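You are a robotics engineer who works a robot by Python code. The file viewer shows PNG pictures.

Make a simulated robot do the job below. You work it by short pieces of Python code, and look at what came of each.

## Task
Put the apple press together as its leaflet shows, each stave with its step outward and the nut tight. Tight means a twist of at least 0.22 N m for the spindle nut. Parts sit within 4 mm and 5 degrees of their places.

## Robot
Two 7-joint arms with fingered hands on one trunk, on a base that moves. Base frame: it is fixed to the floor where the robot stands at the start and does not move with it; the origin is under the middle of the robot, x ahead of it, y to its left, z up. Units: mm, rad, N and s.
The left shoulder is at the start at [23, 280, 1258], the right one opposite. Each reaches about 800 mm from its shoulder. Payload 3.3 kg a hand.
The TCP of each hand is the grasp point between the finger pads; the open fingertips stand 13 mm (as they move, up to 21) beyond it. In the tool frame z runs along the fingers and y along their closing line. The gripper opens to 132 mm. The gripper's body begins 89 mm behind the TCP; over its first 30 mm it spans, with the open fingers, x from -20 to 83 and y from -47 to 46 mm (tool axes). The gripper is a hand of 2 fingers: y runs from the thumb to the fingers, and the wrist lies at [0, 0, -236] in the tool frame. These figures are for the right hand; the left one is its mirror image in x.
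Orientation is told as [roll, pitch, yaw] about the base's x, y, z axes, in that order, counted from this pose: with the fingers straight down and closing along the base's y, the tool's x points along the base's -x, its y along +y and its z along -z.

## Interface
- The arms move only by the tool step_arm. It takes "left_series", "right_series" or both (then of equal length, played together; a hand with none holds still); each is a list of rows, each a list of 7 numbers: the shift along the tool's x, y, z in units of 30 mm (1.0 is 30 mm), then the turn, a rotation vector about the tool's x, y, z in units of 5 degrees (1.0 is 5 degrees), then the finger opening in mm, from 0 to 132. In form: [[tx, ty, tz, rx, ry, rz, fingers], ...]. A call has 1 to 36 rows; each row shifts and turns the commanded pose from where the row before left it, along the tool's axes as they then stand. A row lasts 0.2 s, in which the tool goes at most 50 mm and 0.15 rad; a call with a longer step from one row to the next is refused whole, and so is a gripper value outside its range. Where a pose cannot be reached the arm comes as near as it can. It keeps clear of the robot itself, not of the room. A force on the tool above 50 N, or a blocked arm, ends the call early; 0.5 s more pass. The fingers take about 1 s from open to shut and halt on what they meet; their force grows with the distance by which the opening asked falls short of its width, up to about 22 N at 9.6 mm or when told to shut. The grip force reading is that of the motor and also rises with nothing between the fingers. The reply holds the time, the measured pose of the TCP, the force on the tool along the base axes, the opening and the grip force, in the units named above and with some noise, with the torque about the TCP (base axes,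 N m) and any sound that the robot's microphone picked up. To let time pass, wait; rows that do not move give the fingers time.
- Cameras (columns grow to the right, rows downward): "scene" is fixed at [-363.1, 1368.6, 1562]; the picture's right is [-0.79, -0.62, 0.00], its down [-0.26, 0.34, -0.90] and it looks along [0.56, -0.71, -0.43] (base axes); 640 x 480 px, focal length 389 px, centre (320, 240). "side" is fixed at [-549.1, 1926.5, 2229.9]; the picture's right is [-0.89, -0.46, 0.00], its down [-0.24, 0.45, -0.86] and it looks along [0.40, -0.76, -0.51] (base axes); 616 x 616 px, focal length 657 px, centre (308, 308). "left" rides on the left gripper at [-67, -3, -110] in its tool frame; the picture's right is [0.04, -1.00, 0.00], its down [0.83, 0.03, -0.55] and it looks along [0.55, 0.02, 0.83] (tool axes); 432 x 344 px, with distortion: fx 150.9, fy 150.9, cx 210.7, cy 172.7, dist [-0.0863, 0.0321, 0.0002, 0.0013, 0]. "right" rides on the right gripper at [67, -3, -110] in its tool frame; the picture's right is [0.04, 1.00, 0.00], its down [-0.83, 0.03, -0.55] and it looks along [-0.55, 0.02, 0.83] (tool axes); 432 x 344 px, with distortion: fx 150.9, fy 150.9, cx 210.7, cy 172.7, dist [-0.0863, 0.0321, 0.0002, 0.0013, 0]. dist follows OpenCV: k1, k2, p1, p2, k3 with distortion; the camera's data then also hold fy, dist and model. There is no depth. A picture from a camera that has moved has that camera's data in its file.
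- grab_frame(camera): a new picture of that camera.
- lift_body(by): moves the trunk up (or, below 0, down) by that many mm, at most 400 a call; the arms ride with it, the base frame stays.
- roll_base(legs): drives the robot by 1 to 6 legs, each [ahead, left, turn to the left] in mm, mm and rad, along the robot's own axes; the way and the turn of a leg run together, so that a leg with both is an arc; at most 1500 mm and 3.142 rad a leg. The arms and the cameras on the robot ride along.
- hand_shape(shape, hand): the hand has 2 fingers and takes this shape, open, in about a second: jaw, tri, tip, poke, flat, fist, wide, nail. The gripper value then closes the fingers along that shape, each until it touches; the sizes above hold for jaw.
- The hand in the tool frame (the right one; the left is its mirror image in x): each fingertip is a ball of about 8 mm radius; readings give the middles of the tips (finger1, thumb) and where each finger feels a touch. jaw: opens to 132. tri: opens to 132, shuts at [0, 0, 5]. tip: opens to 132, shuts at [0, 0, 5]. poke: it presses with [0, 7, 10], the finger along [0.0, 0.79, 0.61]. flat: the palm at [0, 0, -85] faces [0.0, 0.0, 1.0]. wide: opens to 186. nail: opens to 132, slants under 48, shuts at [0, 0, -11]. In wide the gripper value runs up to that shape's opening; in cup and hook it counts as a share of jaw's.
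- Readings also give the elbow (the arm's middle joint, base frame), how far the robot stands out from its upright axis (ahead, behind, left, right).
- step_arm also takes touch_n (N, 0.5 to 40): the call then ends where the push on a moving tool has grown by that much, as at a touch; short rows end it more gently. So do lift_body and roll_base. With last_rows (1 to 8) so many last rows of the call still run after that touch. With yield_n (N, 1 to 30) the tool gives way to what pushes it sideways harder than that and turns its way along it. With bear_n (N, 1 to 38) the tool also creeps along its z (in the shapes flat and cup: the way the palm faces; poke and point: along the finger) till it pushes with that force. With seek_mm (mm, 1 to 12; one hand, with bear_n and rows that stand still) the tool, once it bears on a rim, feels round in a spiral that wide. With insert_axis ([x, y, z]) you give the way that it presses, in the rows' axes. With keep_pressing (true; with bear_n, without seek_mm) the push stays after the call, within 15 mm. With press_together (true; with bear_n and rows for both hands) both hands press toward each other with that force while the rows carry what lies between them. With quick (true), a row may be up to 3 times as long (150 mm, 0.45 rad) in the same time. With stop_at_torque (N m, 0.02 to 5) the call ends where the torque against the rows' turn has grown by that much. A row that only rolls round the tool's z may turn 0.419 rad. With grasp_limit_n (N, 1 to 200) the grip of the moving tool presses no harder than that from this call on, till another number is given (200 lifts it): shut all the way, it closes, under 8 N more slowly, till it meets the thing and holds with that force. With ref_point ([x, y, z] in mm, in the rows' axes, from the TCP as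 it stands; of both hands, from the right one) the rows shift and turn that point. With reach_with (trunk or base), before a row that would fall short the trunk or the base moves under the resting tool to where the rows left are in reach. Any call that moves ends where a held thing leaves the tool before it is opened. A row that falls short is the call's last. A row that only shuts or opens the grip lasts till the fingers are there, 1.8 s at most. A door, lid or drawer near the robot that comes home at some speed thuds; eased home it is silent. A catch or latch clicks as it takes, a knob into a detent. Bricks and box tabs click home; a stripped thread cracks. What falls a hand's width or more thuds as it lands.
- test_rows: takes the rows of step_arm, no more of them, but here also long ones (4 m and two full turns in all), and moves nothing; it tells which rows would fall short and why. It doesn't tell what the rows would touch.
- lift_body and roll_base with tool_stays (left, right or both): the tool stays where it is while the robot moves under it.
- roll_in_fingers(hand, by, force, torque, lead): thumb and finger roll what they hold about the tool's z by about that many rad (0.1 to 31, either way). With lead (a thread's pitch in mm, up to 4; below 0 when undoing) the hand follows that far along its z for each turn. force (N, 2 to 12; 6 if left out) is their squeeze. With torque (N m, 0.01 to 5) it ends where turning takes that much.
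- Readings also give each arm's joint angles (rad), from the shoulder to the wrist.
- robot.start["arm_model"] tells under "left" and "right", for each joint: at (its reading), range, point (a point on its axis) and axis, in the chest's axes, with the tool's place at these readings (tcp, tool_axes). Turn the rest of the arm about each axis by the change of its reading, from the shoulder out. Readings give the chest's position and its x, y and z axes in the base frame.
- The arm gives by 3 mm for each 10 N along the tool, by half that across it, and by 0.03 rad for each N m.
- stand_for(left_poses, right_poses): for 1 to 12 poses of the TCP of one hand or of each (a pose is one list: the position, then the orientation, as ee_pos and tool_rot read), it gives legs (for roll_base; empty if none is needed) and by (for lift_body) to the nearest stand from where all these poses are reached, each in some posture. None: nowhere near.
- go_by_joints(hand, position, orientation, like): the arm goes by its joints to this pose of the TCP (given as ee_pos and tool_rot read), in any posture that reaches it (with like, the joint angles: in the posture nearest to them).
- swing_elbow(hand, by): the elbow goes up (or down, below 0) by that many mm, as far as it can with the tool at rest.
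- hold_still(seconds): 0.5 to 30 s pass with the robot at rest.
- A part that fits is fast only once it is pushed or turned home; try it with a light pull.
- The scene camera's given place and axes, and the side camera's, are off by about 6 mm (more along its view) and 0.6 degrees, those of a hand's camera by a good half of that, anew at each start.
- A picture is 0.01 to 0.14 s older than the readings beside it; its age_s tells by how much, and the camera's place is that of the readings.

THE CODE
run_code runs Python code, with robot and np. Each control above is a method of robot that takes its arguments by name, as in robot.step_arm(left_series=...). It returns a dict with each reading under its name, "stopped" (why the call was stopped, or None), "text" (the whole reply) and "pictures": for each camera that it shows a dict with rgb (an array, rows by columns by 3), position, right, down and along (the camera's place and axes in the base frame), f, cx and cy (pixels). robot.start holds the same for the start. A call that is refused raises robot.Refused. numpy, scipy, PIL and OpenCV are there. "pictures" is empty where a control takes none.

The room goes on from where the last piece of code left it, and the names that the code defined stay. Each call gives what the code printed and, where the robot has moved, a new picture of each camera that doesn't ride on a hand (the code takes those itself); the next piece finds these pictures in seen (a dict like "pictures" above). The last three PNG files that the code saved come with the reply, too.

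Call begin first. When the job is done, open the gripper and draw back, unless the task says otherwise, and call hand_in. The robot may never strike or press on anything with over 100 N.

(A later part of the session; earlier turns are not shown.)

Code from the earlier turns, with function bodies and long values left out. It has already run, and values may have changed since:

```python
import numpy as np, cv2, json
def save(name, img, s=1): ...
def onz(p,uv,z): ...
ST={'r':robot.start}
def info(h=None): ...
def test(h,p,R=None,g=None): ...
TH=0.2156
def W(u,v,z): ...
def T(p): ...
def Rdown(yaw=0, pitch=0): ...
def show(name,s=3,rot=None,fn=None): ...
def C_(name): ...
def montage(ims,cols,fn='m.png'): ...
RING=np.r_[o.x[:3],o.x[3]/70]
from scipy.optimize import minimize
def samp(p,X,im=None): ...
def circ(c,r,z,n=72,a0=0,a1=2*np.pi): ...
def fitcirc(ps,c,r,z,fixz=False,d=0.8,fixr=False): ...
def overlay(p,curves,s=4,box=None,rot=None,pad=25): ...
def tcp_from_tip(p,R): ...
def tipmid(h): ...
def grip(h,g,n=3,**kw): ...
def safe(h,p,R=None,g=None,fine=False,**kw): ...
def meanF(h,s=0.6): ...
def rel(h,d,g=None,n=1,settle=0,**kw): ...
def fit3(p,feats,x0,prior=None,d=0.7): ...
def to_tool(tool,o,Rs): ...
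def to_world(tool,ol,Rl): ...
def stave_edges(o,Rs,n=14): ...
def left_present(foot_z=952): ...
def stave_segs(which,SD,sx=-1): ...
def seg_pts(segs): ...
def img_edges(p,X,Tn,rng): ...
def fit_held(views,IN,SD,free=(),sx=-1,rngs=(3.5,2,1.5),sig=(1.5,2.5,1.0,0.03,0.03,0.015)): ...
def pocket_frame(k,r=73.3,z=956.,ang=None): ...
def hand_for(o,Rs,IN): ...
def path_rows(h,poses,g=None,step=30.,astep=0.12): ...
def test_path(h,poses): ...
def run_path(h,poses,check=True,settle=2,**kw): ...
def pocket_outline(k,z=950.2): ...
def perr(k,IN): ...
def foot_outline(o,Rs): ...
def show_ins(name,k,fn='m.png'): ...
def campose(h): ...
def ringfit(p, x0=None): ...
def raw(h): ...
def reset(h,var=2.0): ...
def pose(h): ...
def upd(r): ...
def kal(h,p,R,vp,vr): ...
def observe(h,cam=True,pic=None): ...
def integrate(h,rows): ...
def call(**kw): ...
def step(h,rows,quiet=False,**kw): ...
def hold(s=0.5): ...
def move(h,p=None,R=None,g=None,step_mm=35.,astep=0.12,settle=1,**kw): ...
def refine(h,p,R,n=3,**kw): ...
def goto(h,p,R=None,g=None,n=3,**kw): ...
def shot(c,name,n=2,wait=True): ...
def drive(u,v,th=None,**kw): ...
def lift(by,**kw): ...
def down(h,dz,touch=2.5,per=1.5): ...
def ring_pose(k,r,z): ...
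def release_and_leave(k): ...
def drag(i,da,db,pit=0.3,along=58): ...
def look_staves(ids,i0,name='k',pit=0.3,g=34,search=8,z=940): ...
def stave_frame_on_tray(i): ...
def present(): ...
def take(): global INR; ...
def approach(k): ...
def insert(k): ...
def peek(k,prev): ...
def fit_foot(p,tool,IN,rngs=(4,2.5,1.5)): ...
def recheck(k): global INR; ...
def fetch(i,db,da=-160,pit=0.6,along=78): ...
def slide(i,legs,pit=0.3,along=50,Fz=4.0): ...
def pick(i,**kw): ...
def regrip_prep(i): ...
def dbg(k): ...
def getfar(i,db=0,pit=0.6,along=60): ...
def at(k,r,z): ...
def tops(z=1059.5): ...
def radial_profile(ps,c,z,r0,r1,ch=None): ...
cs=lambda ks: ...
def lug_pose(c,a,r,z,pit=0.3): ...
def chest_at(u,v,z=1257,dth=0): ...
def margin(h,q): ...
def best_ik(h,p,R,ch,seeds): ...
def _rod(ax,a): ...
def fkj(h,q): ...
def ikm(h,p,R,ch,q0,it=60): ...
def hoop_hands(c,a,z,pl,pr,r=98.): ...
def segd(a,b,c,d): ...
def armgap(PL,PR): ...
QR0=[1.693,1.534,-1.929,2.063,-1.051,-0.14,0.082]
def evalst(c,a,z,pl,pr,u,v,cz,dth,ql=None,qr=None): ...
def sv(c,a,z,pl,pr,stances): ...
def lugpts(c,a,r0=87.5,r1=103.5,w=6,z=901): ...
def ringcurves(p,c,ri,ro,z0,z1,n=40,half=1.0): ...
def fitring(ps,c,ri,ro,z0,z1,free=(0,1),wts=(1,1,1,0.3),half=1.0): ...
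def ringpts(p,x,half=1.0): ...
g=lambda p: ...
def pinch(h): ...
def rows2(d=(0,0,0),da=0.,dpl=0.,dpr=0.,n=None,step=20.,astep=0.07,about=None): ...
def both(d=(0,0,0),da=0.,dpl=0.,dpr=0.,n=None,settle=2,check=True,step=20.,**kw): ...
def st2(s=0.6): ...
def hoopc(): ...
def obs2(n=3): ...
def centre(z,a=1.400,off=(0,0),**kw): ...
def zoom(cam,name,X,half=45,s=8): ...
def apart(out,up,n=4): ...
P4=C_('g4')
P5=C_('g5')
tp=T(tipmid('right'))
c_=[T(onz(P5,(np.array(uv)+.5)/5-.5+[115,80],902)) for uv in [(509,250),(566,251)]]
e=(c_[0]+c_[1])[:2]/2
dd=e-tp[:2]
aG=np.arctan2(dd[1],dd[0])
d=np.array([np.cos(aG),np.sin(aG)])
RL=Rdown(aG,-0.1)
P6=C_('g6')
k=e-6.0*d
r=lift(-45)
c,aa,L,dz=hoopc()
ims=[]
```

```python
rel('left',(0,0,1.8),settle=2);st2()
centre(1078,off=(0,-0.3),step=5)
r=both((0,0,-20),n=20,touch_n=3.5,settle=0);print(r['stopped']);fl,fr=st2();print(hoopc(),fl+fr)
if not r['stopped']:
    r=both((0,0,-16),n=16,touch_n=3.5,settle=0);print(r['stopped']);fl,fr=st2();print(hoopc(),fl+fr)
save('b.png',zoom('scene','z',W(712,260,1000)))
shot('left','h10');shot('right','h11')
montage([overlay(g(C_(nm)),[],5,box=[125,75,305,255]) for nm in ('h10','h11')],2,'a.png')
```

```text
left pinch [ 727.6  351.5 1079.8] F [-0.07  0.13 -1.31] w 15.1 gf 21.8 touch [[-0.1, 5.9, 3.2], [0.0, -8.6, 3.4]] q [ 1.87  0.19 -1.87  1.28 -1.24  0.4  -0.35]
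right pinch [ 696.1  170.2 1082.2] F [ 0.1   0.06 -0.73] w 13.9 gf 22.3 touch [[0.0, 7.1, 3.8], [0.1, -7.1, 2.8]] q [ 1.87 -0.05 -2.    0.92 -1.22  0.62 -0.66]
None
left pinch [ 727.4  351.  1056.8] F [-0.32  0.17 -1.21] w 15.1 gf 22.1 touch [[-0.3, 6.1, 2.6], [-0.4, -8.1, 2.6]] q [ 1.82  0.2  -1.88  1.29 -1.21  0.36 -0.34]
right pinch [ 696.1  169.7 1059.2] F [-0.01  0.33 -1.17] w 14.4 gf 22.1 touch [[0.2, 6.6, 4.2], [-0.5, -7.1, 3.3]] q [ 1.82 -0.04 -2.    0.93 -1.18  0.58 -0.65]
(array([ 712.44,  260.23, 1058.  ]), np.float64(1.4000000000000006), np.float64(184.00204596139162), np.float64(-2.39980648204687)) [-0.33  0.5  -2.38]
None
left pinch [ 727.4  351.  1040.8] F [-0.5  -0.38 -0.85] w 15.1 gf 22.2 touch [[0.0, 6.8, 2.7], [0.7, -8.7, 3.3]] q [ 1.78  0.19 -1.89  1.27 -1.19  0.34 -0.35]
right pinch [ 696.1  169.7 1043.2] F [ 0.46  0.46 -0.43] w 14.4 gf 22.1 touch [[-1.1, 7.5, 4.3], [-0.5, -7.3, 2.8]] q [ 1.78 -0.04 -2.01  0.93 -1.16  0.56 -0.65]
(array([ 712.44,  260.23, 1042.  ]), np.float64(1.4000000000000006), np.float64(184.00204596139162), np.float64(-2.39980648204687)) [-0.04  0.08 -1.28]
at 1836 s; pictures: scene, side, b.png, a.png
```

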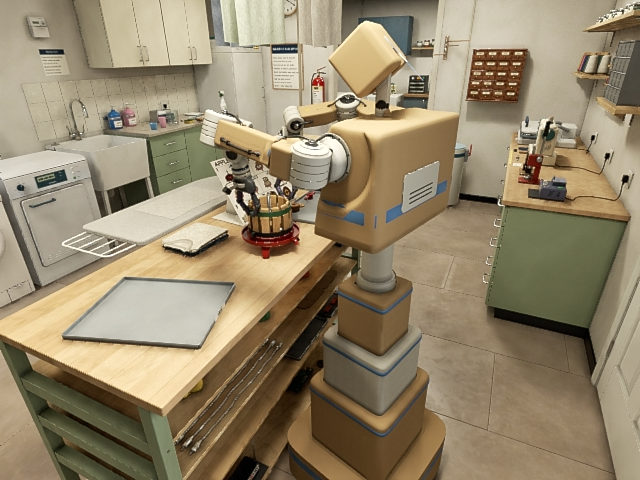

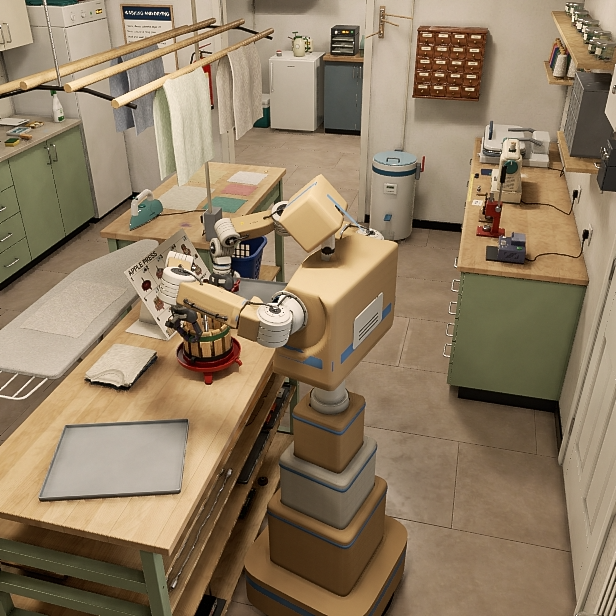

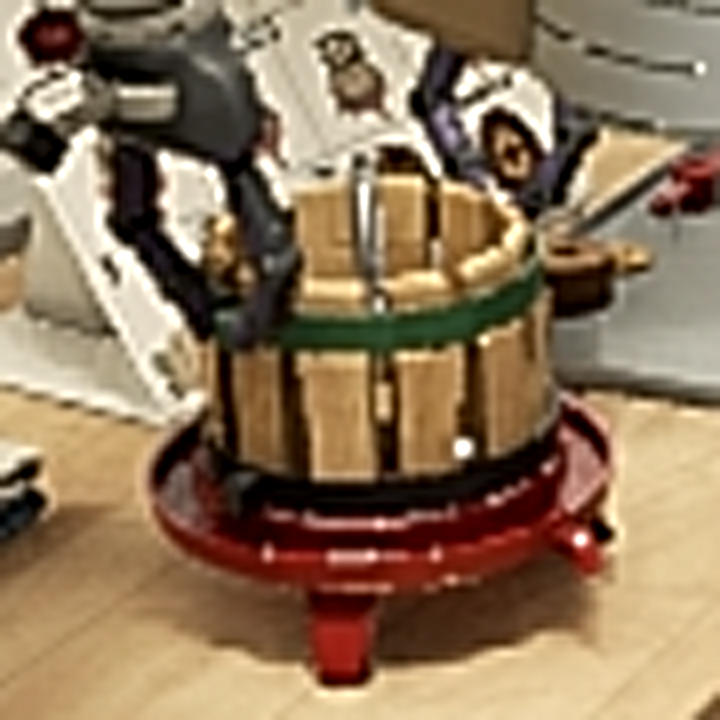

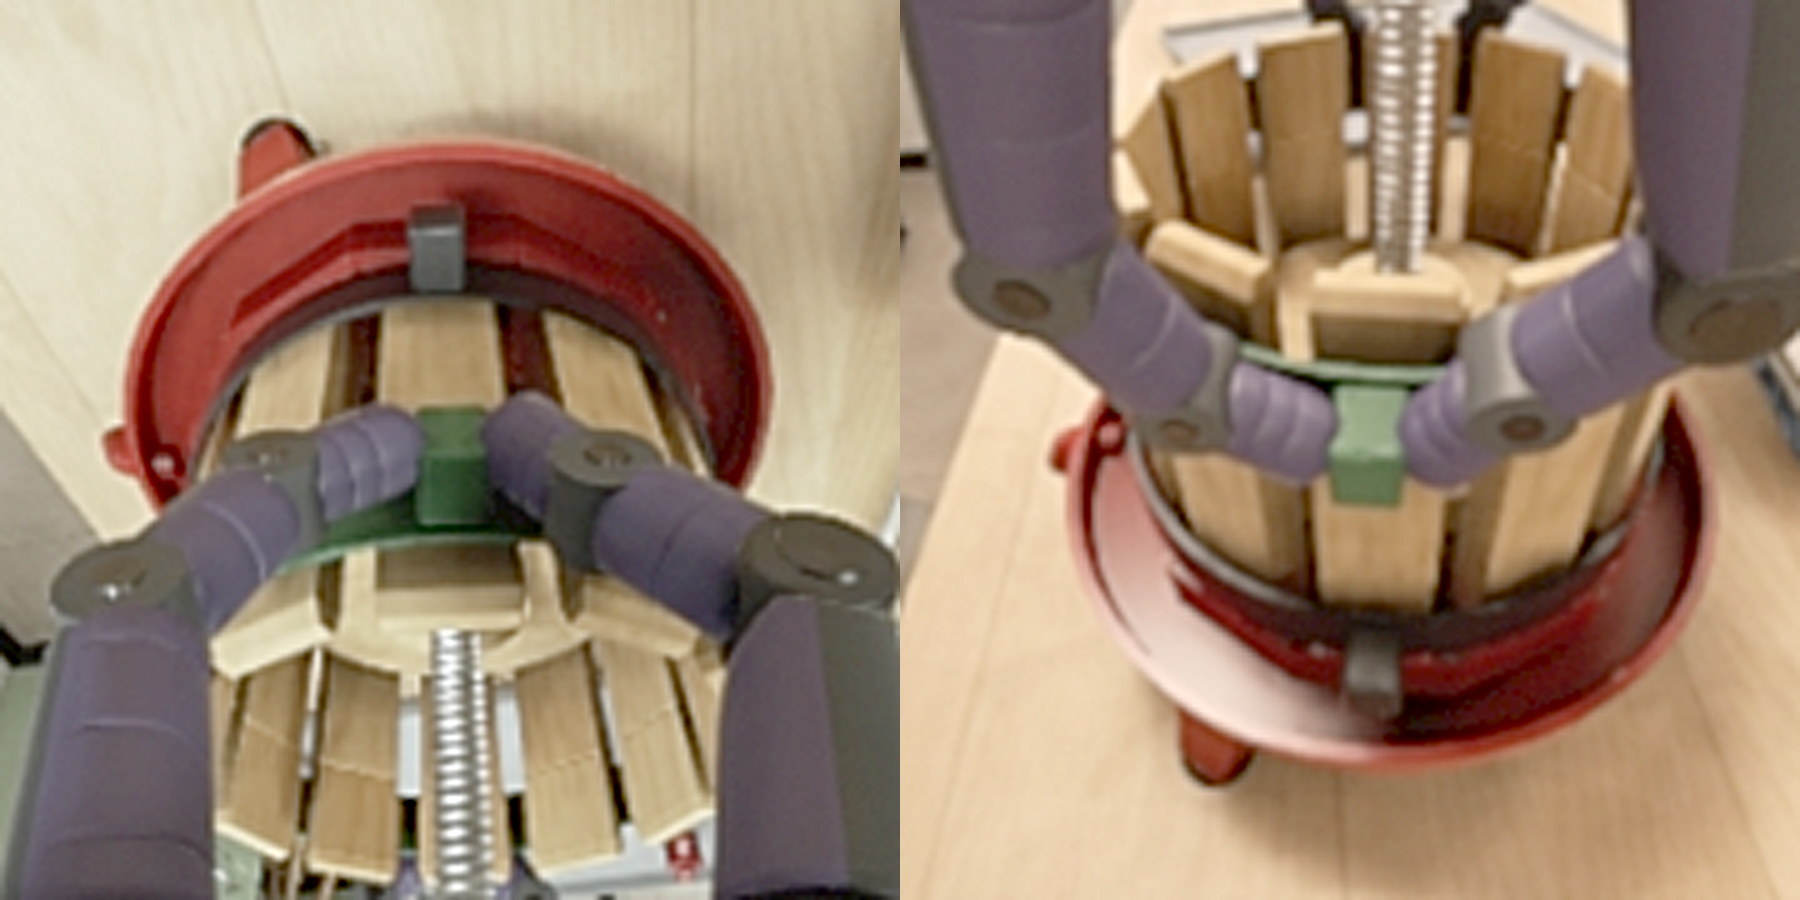

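```python
for i in range(9):
    r=both((0,0,-0.9),n=1);r=hold(0.6);fl,fr=T(r['left_mean force']),T(r['right_mean force']);print(hoopc()[0].round(1),fl.round(2),fr.round(2))
    if fl[2]>1.5 and fr[2]>1.5: break
    if fl[2]+fr[2]>7: break
save('b.png',zoom('scene','z',W(712,260,1000)))
```

```text
[ 712.6  260.3 1040.7] [-0.35 -0.38  0.89] [0.4  0.38 0.8 ]
[ 712.6  260.3 1039.8] [-0.13 -0.89  3.26] [0.37 0.45 3.59]
at 1838 s; pictures: scene, side, b.png
```

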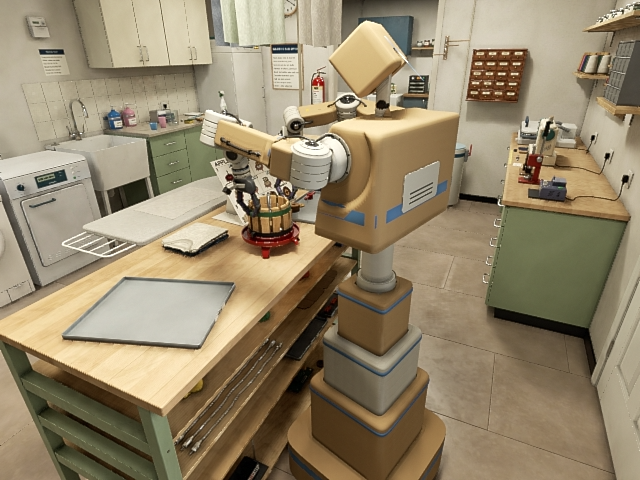

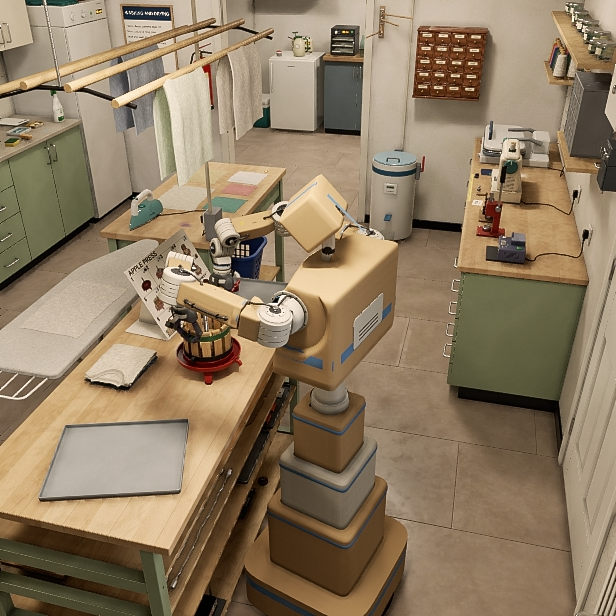

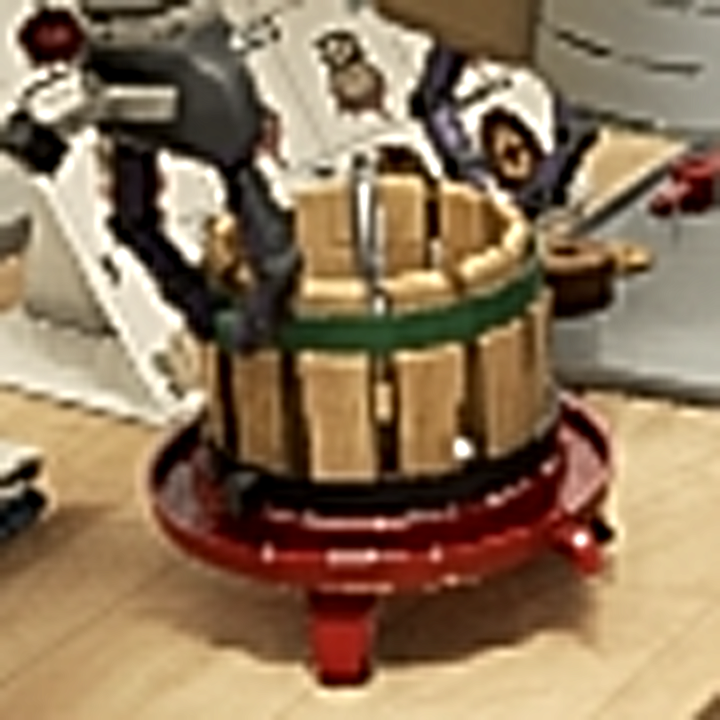

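```python
both((0,0,1.0),n=1)
r=call(left_series=[[0,0,0,0,0,0,g_] for g_ in (6,10,14,18,22,26,26)],right_series=[[0,0,0,0,0,0,g_] for g_ in (6,10,14,18,22,26,26)]);st2()
d=np.array([np.cos(1.4),np.sin(1.4)])
apart(14,8);apart(14,75);st2()
call(left_series=[[0,0,0,0,0,0,110]]*4,right_series=[[0,0,0,0,0,0,110]]*4)
shot('left','h10');shot('right','h11')
ims=[overlay(g(C_(nm)),[circ(RING,80.5,1028,90),circ(RING,80.5,1045,90),lugpts(RING[:2],1.4,80.5,96.5,z=1045)],5,box=[125,75,305,255]) for nm in ('h10','h11')]
montage(ims,2,'a.png')
save('b.png',zoom('scene','z',W(712,260,1000)))
```

```text
left pinch [ 727.7  350.9 1039.5] F [ 0.11  0.28 -0.04] w 24.9 gf 0.0 touch None q [ 1.78  0.2  -1.89  1.28 -1.18  0.33 -0.35]
right pinch [ 696.1  169.8 1042.1] F [ 0.   -0.03 -0.03] w 26.0 gf 0.0 touch None q [ 1.78 -0.04 -2.01  0.93 -1.16  0.55 -0.65]
None
None
left pinch [ 732.5  378.5 1122.5] F [-0.34 -0.34 -0.02] w 24.9 gf 0.0 touch None q [ 1.98  0.26 -1.92  1.33 -1.25  0.5  -0.37]
right pinch [ 691.3  142.2 1125.1] F [-0.26  0.05 -0.1 ] w 26.4 gf 0.1 touch None q [ 1.96  0.02 -2.01  0.96 -1.28  0.69 -0.72]
at 1848 s; pictures: scene, side, a.png, b.png
```

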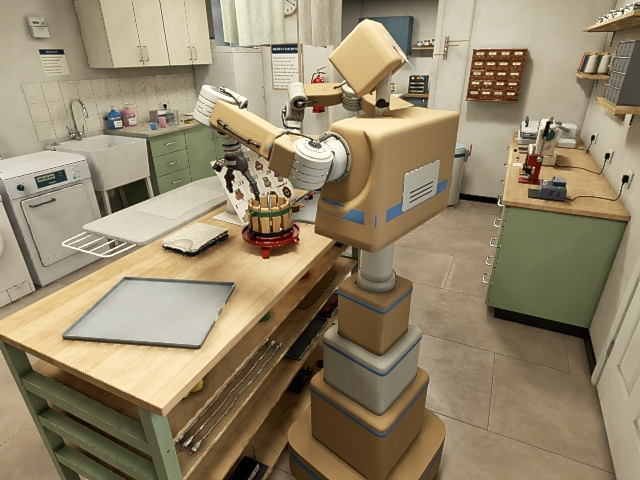

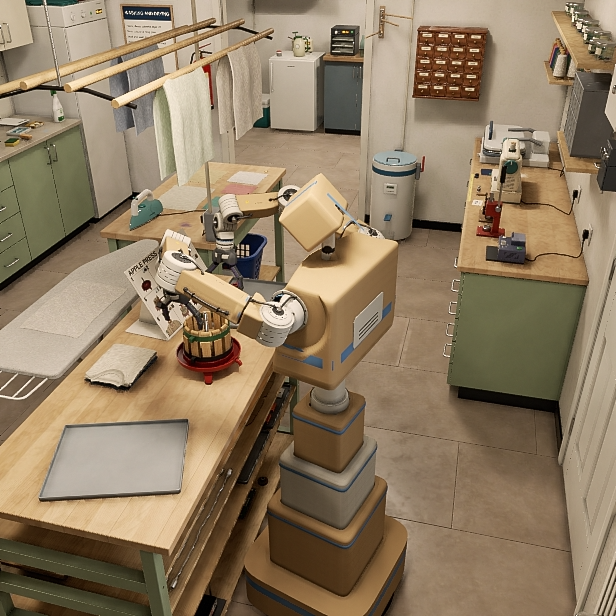

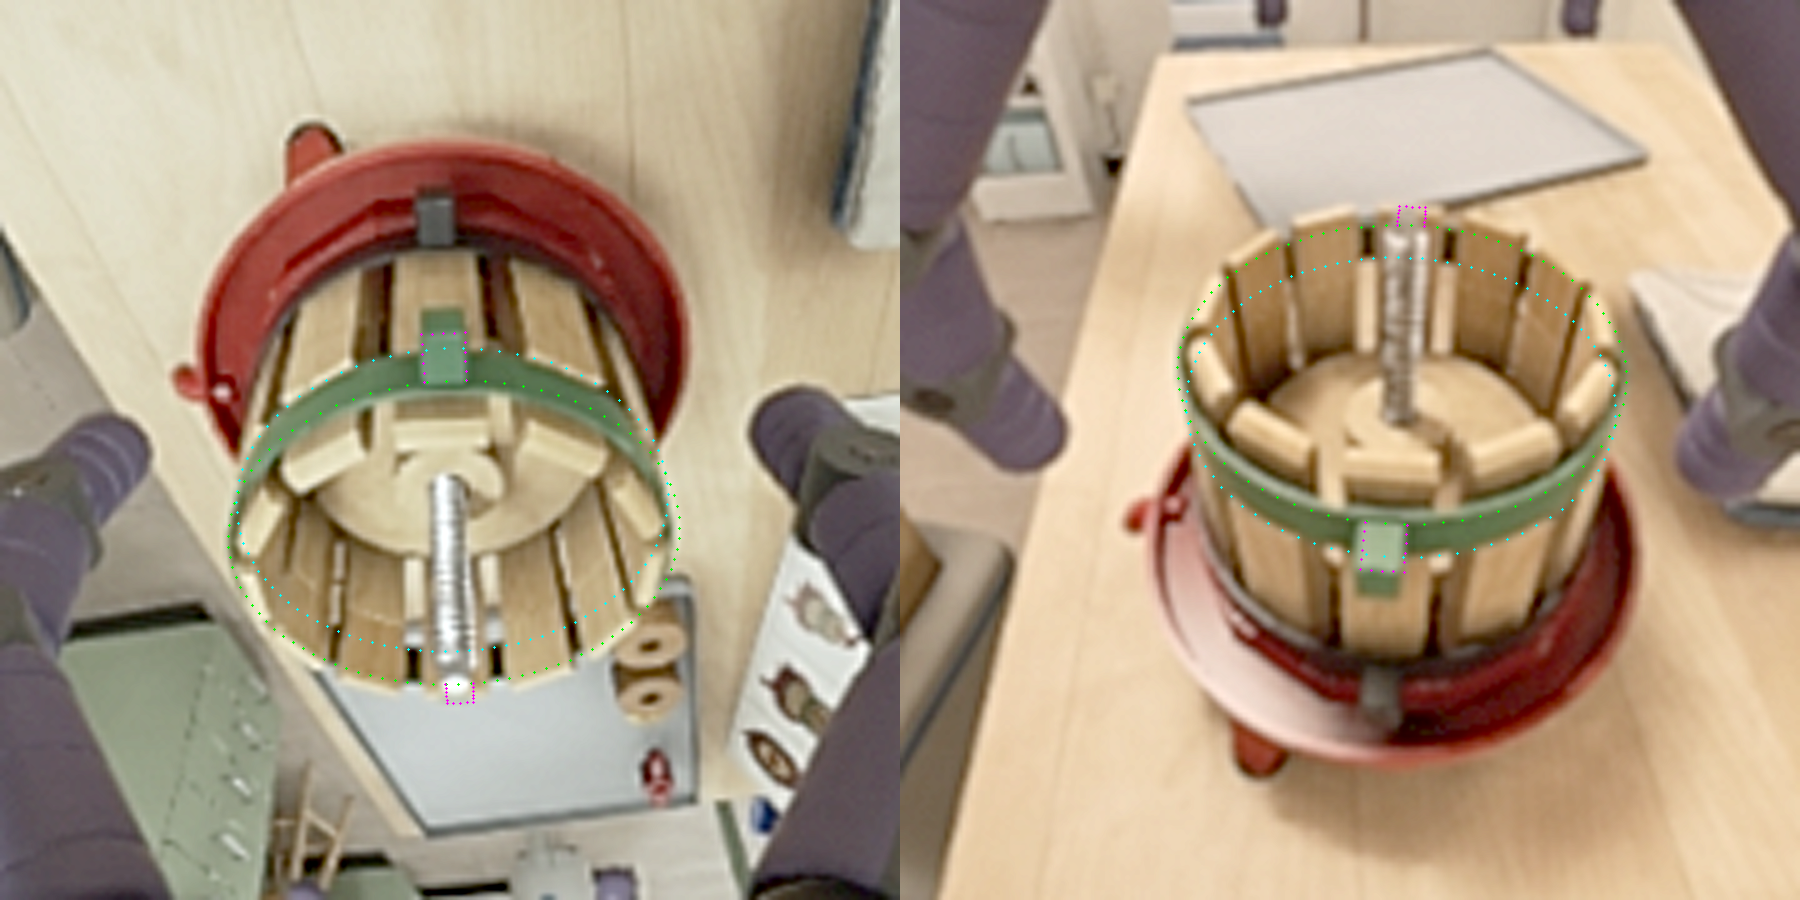

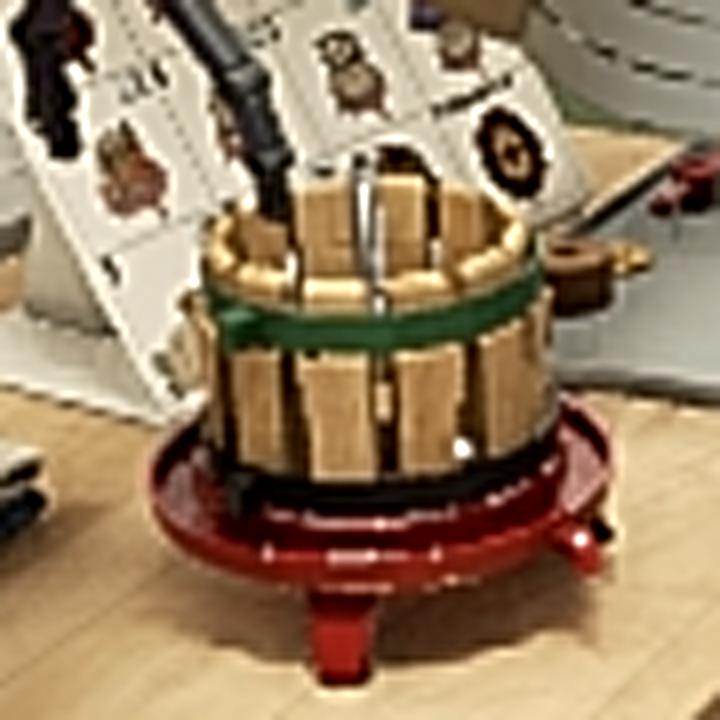

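```python
PA=[C_('h6'),C_('h7'),C_('h9')]
B1=fitcirc(PA[:2],(806.5,-15),26.5,918);print(B1)
B2=fitcirc(PA,(805.8,-87.7),26.5,918);print(B2)
print(fitcirc(PA[:2],B1[:2],7.5,B1[3],fixz=True),fitcirc(PA,B2[:2],7.5,B2[3],fixz=True))
WS=fitcirc([PA[0],C_('g5')],(810.5,-155.2),20.5,889);print(WS)
montage([overlay(P,[circ(B1,B1[2],B1[3]),circ(B2,B2[2],B2[3]),circ(WS,WS[2],WS[3])],4,box=[150,20,340,170]) for P in PA[:2]],2,'a.png')
for bv in (200,260,320):
  for cz in (1260,1320):
    ch=chest_at(274,bv,cz,0);o=[]
    for pit in (0.0,0.15):
      R=Rdown(0,pit)
      for X in [(806,-15,911),(806,-88,911),(810,-155,893),(712,260,1033),(712,260,1135)]:
        q,e,m,_=ikm('right',tcp_from_tip(W(*X),R),R,ch,QR0);o.append(round(m,2) if e<2 else -round(e))
    print(bv,cz,o)
```

```text
[808.87 -12.65  27.22 912.75]
[807.83 -86.23  27.   913.07]
[808.85 -12.77   7.42 912.75] [807.85 -86.32   7.48 913.07]
[ 810.75 -155.87   19.57  884.91]
200 1260 [0.09, 0.16, -4, -98, -66, 0.38, 0.39, 0.4, -71, -68]
200 1320 [-9, 0.01, -20, -108, -93, 0.42, 0.43, 0.47, -87, -66]
260 1260 [0.16, 0.09, -23, -10, -17, 0.39, 0.39, 0.4, 0.09, 0.04]
260 1320 [0.01, -6, -35, -11, -13, 0.43, 0.44, 0.43, 0.1, 0.08]
320 1260 [0.12, -11, -51, 0.22, 0.14, 0.39, 0.38, 0.26, 0.3, 0.26]
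320 1320 [-4, -22, -65, 0.23, 0.2, 0.44, 0.46, 0.06, 0.3, 0.29]
at 1848 s; pictures: a.png
```

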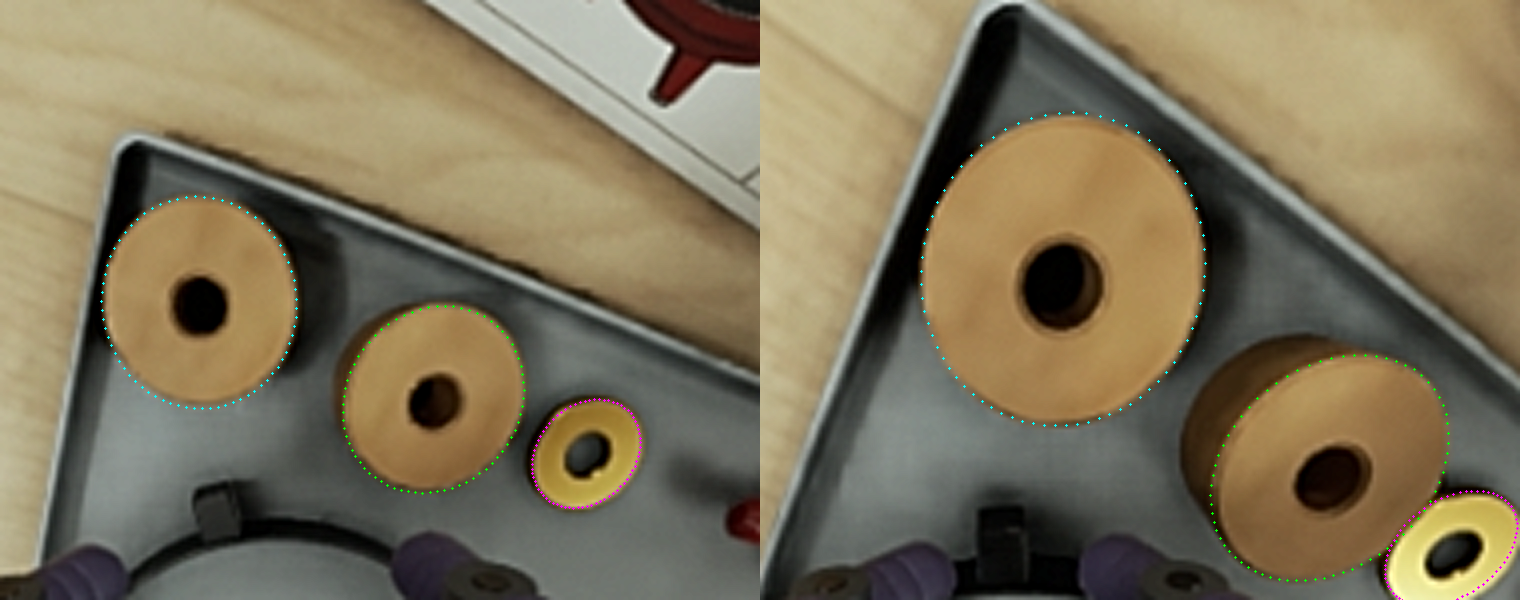

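```python
call(left_series=[[0,0,0,0,0,0,40]]*3,right_series=[[0,0,0,0,0,0,68]]*3)
apart(0,35,n=2)
r=drive(255,325,TH);print(r['stopped'])
r=drive(274,320,TH);print(r['stopped'])
print(T(pose('left')[0]),T(pose('right')[0]))
run_path('left',[(W(640,560,1160),Rdown(0.7,0.0)),(W(610,620,1150),Rdown(0.2,0.1))])
RB=Rdown(0.45,0.17)
run_path('right',[(W(720,100,1160),Rdown(0.9,0.17)),(W(770,10,1100),RB)])
lift(-30);print(ST['r']['chest position'])
print(test('right',tcp_from_tip(W(B1[0],B1[1],905),RB),RB))
safe('right',tcp_from_tip(W(B1[0],B1[1],950),RB),RB,fine=True)
shot('right','b1');P1=C_('b1')
x=fitcirc([P1],B1[:2],27,914,fixr=True);print(x,fitcirc([P1,PA[0],PA[1]],B1[:2],27,914))
save('a.png',overlay(P1,[circ(x,27,x[3]),circ(x,7.4,x[3],24)],5,box=[115,70,315,260]));info()
```

```text
None
base uv [251.99 328.39] 0.214 None
None
base uv [276.07 316.36] 0.215 None
None
[ 740.76  463.25 1161.1 ] [ 761.92  219.58 1164.2 ]
[206.5, 373.1, 1299.4]
every row is in reach
right fingertips at the last pose, as now bent (base frame): [[767.0, 195.0, 905.0], [820.0, 128.0, 905.0]]
[807.15 -15.45  27.   917.51] [808.93 -12.79  27.25 912.93]
left pos [461.2, 734.3, 1119.4] rot [0.001, -0.102, 0.415] F [0.4, 0.2, 0.1] M [-0.02, -0.01, -0.02] w 40.4 gf 0.1 q [2.234, 0.822, -1.862, 2.239, -1.459, 0.361, -1.562]
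right pos [792.8, 160.6, 955.1] rot [0.0, -0.164, 0.664] F [0.3, 0.8, 0.4] M [-0.01, -0.03, 0.03] w 68.6 gf 0.1 q [1.632, 0.501, -1.953, 0.986, -1.126, 0.22, 0.098]
t 1868.2 base [201.9, 368.1, 0.215] chest [207.6, 373.1, 1299.4] stopped None
at 1868 s; pictures: scene, side, a.png
```

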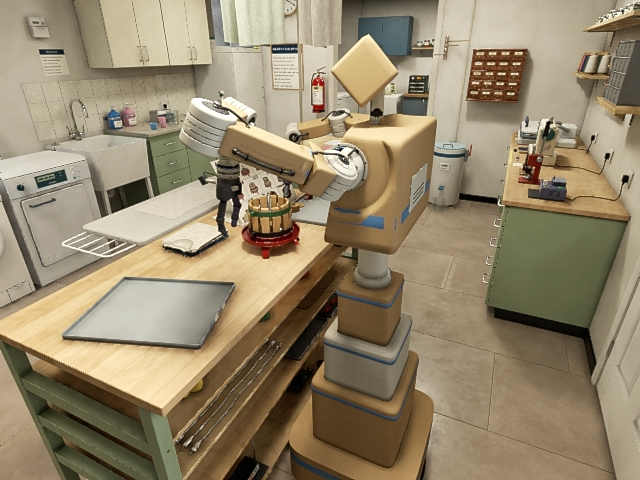

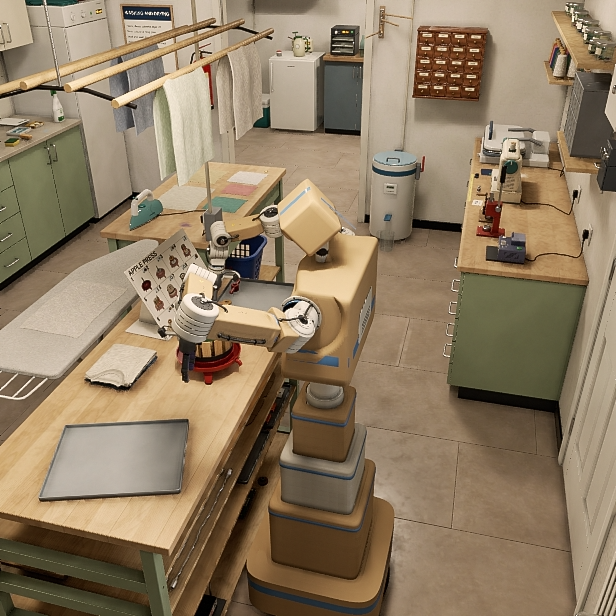

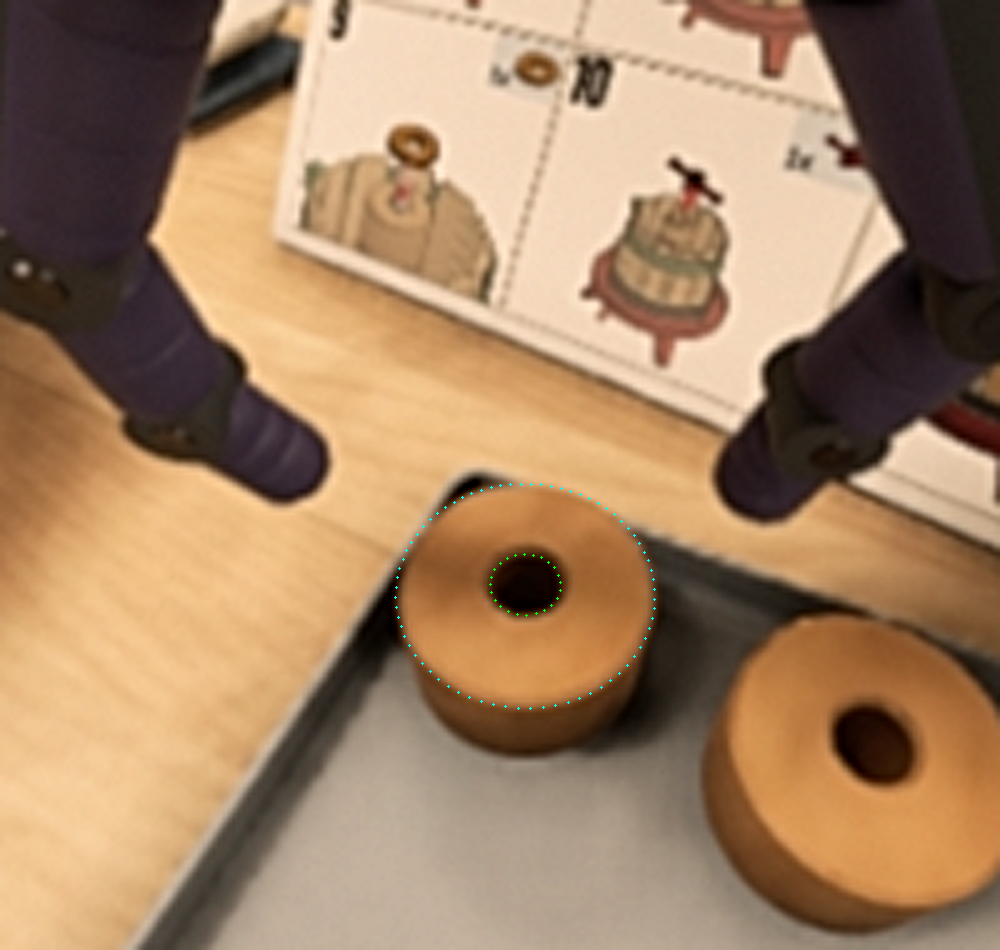

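```python
goto('right',tcp_from_tip(W(808,-15,927),RB),RB)
shot('right','b2');P2=C_('b2')
x=fitcirc([P1,P2],(808,-15),27,916);print(x);xh=fitcirc([P1,P2],x[:2],7.4,x[3],fixz=True);print(xh)
B1=x.copy()
move('right',tcp_from_tip(W(x[0],x[1],922),RB),RB,settle=2)
r=down('right',922-(x[3]-8.5),touch=2.0,per=1.2);print(r['stopped'],T(tipmid('right')),meanF('right'),r.get('right_touch'))
shot('right','b3');P3=C_('b3')
montage([overlay(P,[circ(x,x[2],x[3]),circ(x,7.4,x[3],24),circ(x,x[2],884.5)],4,box=[115,80,315,250]) for P in (P2,P3)],2,'a.png')
```

```text
[808.7  -14.34  27.49 913.84]
[808.8  -14.5    7.35 913.84]
None [808.7  -14.34 905.34] [0.23 0.35 0.31] [[1.6, 39.5, 12.3], None]
at 1877 s; pictures: scene, side, a.png
```

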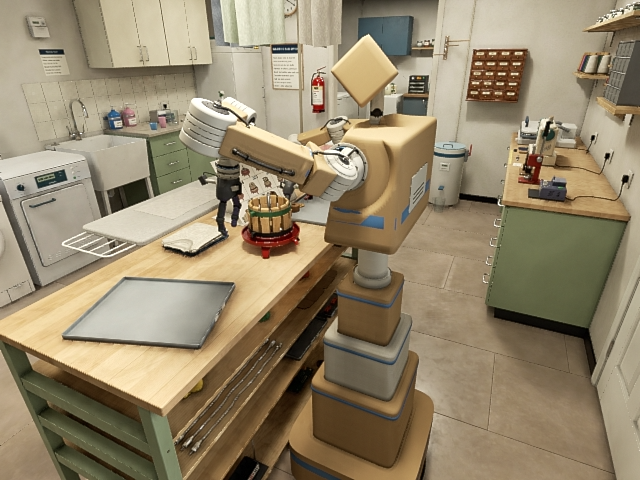

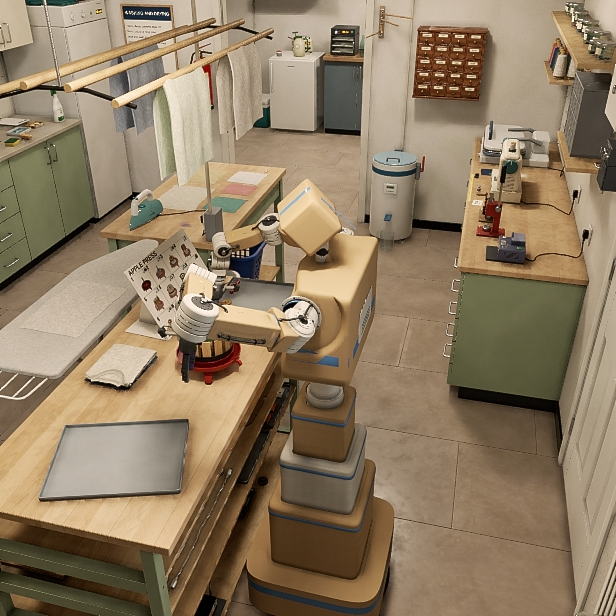

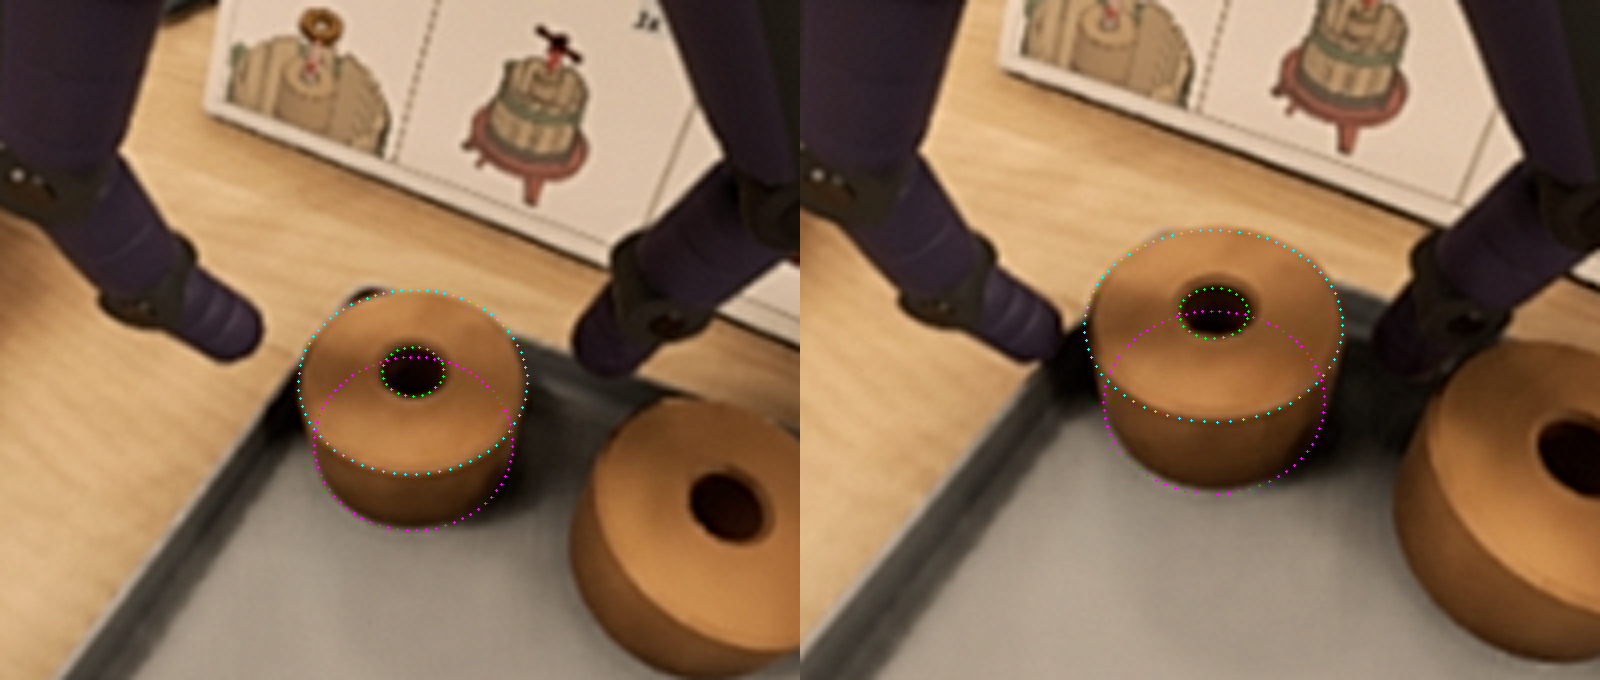

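```python
rel('right',(0,0,0.4),settle=1)
r=step('right',[[0,0,0,0,0,0,g_] for g_ in (64,60,56,52,48,44,40,36,36)],grasp_limit_n=14)
grip('right',36,2)
assert ST['r']['right_gripper_force']>9 and ST['r']['right_width']>50
print(meanF('right'))
shot('right','b4')
rel('right',(0,0,40),n=6,settle=2);print(meanF('right'))
shot('right','b5');P5=C_('b5')
tp=T(tipmid('right'))
feats=[(27.4,0,0,2*np.pi),(7.4,0,0,2*np.pi),(27.4,-29.5,np.pi+0.45-1.0,np.pi+0.45+1.0)]
x,cv=fit3(P5,feats,[tp[0],tp[1],tp[2]+8.5,0,0],prior=np.array([3,3,2,3,3.]));print(x,tp)
x4,cv4=fit3(C_('b4'),feats,[tp[0],tp[1],tp[2]+8.5-40,0,0],prior=np.array([3,3,2,3,3.]));print(x4)
montage([overlay(C_('b4'),cv4,7,box=[160,110,275,215]),overlay(P5,cv,7,box=[160,110,275,215])],2,'a.png')
```

```text
right width 46.9 gf 14.3 F [1.2, -0.3, 1.0] tips [[0.4, 32.4, 5.4], [0.3, -29.8, 3.8]] [('right_touch', [[4.0, 32.1, 14.3], [-0.2, -24.8, 3.7]])]
Traceback (most recent call last):
  File "code141", line 4, in <module>
    assert ST['r']['right_gripper_force']>9 and ST['r']['right_width']>50
           ^^^^^^^^^^^^^^^^^^^^^^^^^^^^^^^^^^^^^^^^^^^^^^^^^^^^^^^^^^^^^^
AssertionError
at 1881 s; pictures: scene, side
```

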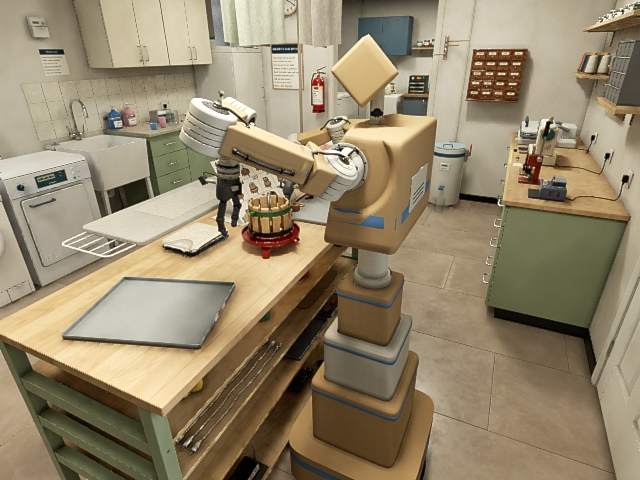

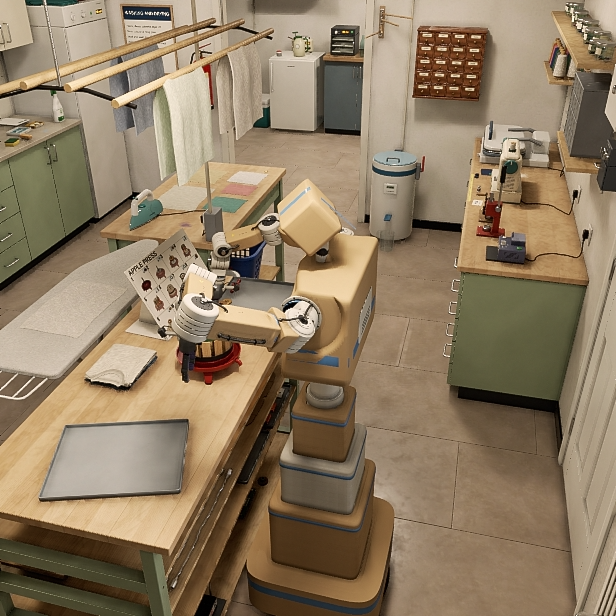

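```python
shot('right','b4');r=ST['r'];print(r['right_width'],r['right_fingertips'],r.get('right_touch'),T(r['right_mean force']))
P4=C_('b4');p,R=pose('right')
tips=np.array([p+R@np.array(t) for t in r['right_fingertips']])
save('a.png',overlay(g(P4),[circ(B1,27.4,914),circ(B1,7.4,914,24),tips],8,box=[150,105,285,220]))
```

```text
46.9 [[0.4, 32.4, 5.4], [0.3, -29.8, 3.8]] [[3.7, 31.6, 13.5], [-0.1, -24.7, 3.6]] [-0.1  -0.06  0.99]
at 1881 s; pictures: scene, side, a.png
```

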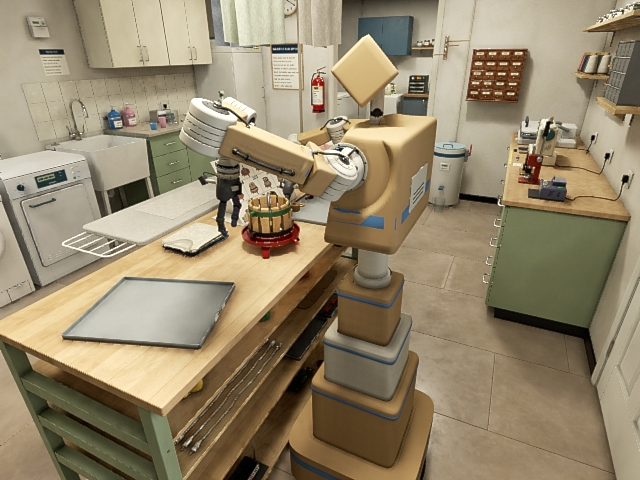

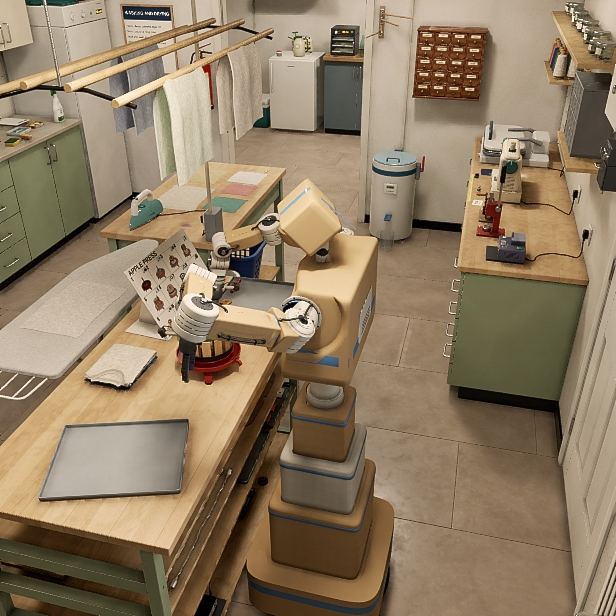

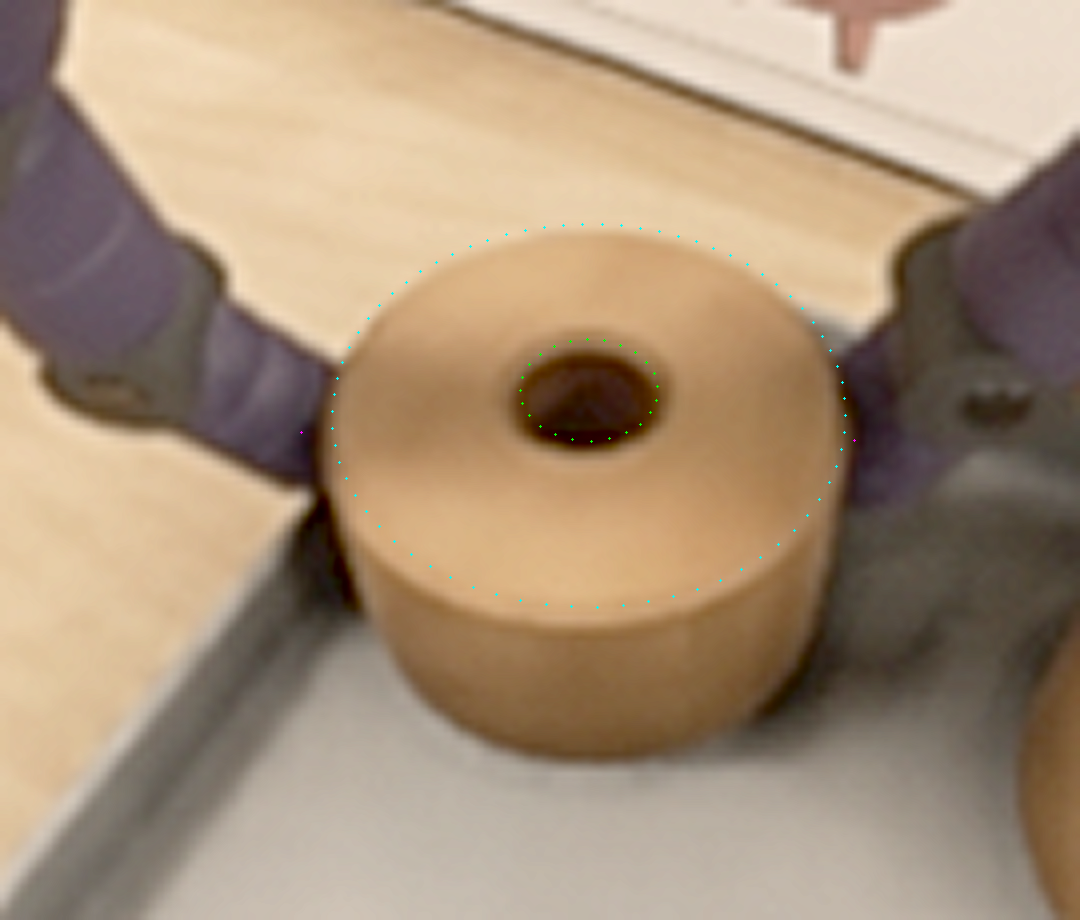

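```python
def fitblock(ps,c,r,zt,zb=884.5,free=(0,1,2,3)):
    ims=[np.sqrt(p['rgb'].astype(np.float32)) for p in ps];x0=np.array([c[0],c[1],r,zt,zb],float);free=list(free)
    def cv_(p,x,d=0):
        cam=T(p['position']);b=np.arctan2(cam[1]-x[1],cam[0]-x[0])
        return [circ(x[:2],x[2]-0.4+d,x[3],60),circ(x[:2],x[2]-0.4+d,x[4],30,b-1.0,b+1.0)]
    def cost(y):
        x=x0.copy();x[free]=y;t=0
        for p,im in zip(ps,ims):
            for a,b in zip(cv_(p,x,0.7),cv_(p,x,-0.7)): t-=np.sqrt(np.linalg.norm(samp(p,a,im)-samp(p,b,im),axis=1)+0.05).mean()
        return t
    best=None
    for k in range(6):
        ys=x0[free]+(np.random.randn(len(free)) if k else 0)
        o=minimize(cost,ys,method='Nelder-Mead',options={'xatol':0.03,'fatol':1e-5,'initial_simplex':np.vstack([ys,ys+np.eye(len(free))*1.5])})
        if best is None or o.fun<best.fun: best=o
    x=x0.copy();x[free]=best.x;return x,[cv_(p,x) for p in ps]
for P in (P1,P2,P3,P4): print(fitblock([P],(807,-15),27,916)[0].round(2))
print(T(tips))
```

```text
[810.34 -14.12  28.33 911.86 884.5 ]
[808.98 -13.78  27.96 912.65 884.5 ]
[810.37 -14.12  28.39 913.16 884.5 ]
[807.57 -15.06  28.31 913.4  884.5 ]
Traceback (most recent call last):
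  File "code143", line 18, in <module>
    print(T(tips))
          ~^^^^^^
  File "code4", line 5, in T
    def T(p): p=np.array(p); return np.array([p@U,p@V,p[2]])
                                                      ~^^^
IndexError: index 2 is out of bounds for axis 0 with size 2
at 1881 s; pictures: none, as the robot has not moved
```

```python
rel('right',(0,0,5),n=3,settle=2);grip('right',36,2);print(meanF('right'))
rel('right',(0,0,35),n=6,settle=2);grip('right',36,2);print(meanF('right'))
shot('right','b5');P5=C_('b5')
tp=T(tipmid('right'))
feats=[(27.5,0,0,2*np.pi),(7.4,-0.7,0,2*np.pi),(27.5,-28.7,np.pi+0.45-1.0,np.pi+0.45+1.0)]
x,cv=fit3(P5,feats,[tp[0]-1,tp[1]-0.5,tp[2]+8,0,0],prior=np.array([3,3,2,3,3.]));print(x,tp)
x4,cv4=fit3(P4,feats,[tp[0]-1,tp[1]-0.5,tp[2]+8-40,0,0],prior=np.array([3,3,2,3,3.]));print(x4)
montage([overlay(P4,cv4,7,box=[160,110,275,215]),overlay(P5,cv,7,box=[160,110,275,215])],2,'a.png')
```

```text
right width 46.1 gf 14.2 F [0.5, 0.2, 0.4] tips [[0.0, 29.8, 5.0], [0.3, -29.8, 3.8]] [('right_touch', [[0.7, 25.1, 5.0], [0.2, -25.4, 4.3]])]
[ 0.11  0.17 -0.34]
right width 46.1 gf 14.3 F [-0.1, -0.1, -0.7] tips [[0.0, 29.8, 5.0], [0.3, -29.8, 3.8]] [('right_touch', [[-0.6, 24.5, 5.4], [0.2, -24.5, 4.6]])]
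[-0.11  0.25 -0.28]
[805.5  -15.81 955.16  -2.54   0.08] [808.3  -14.17 945.36]
[806.13 -15.35 915.52  -1.99  -0.73]
at 1887 s; pictures: scene, side, a.png
```

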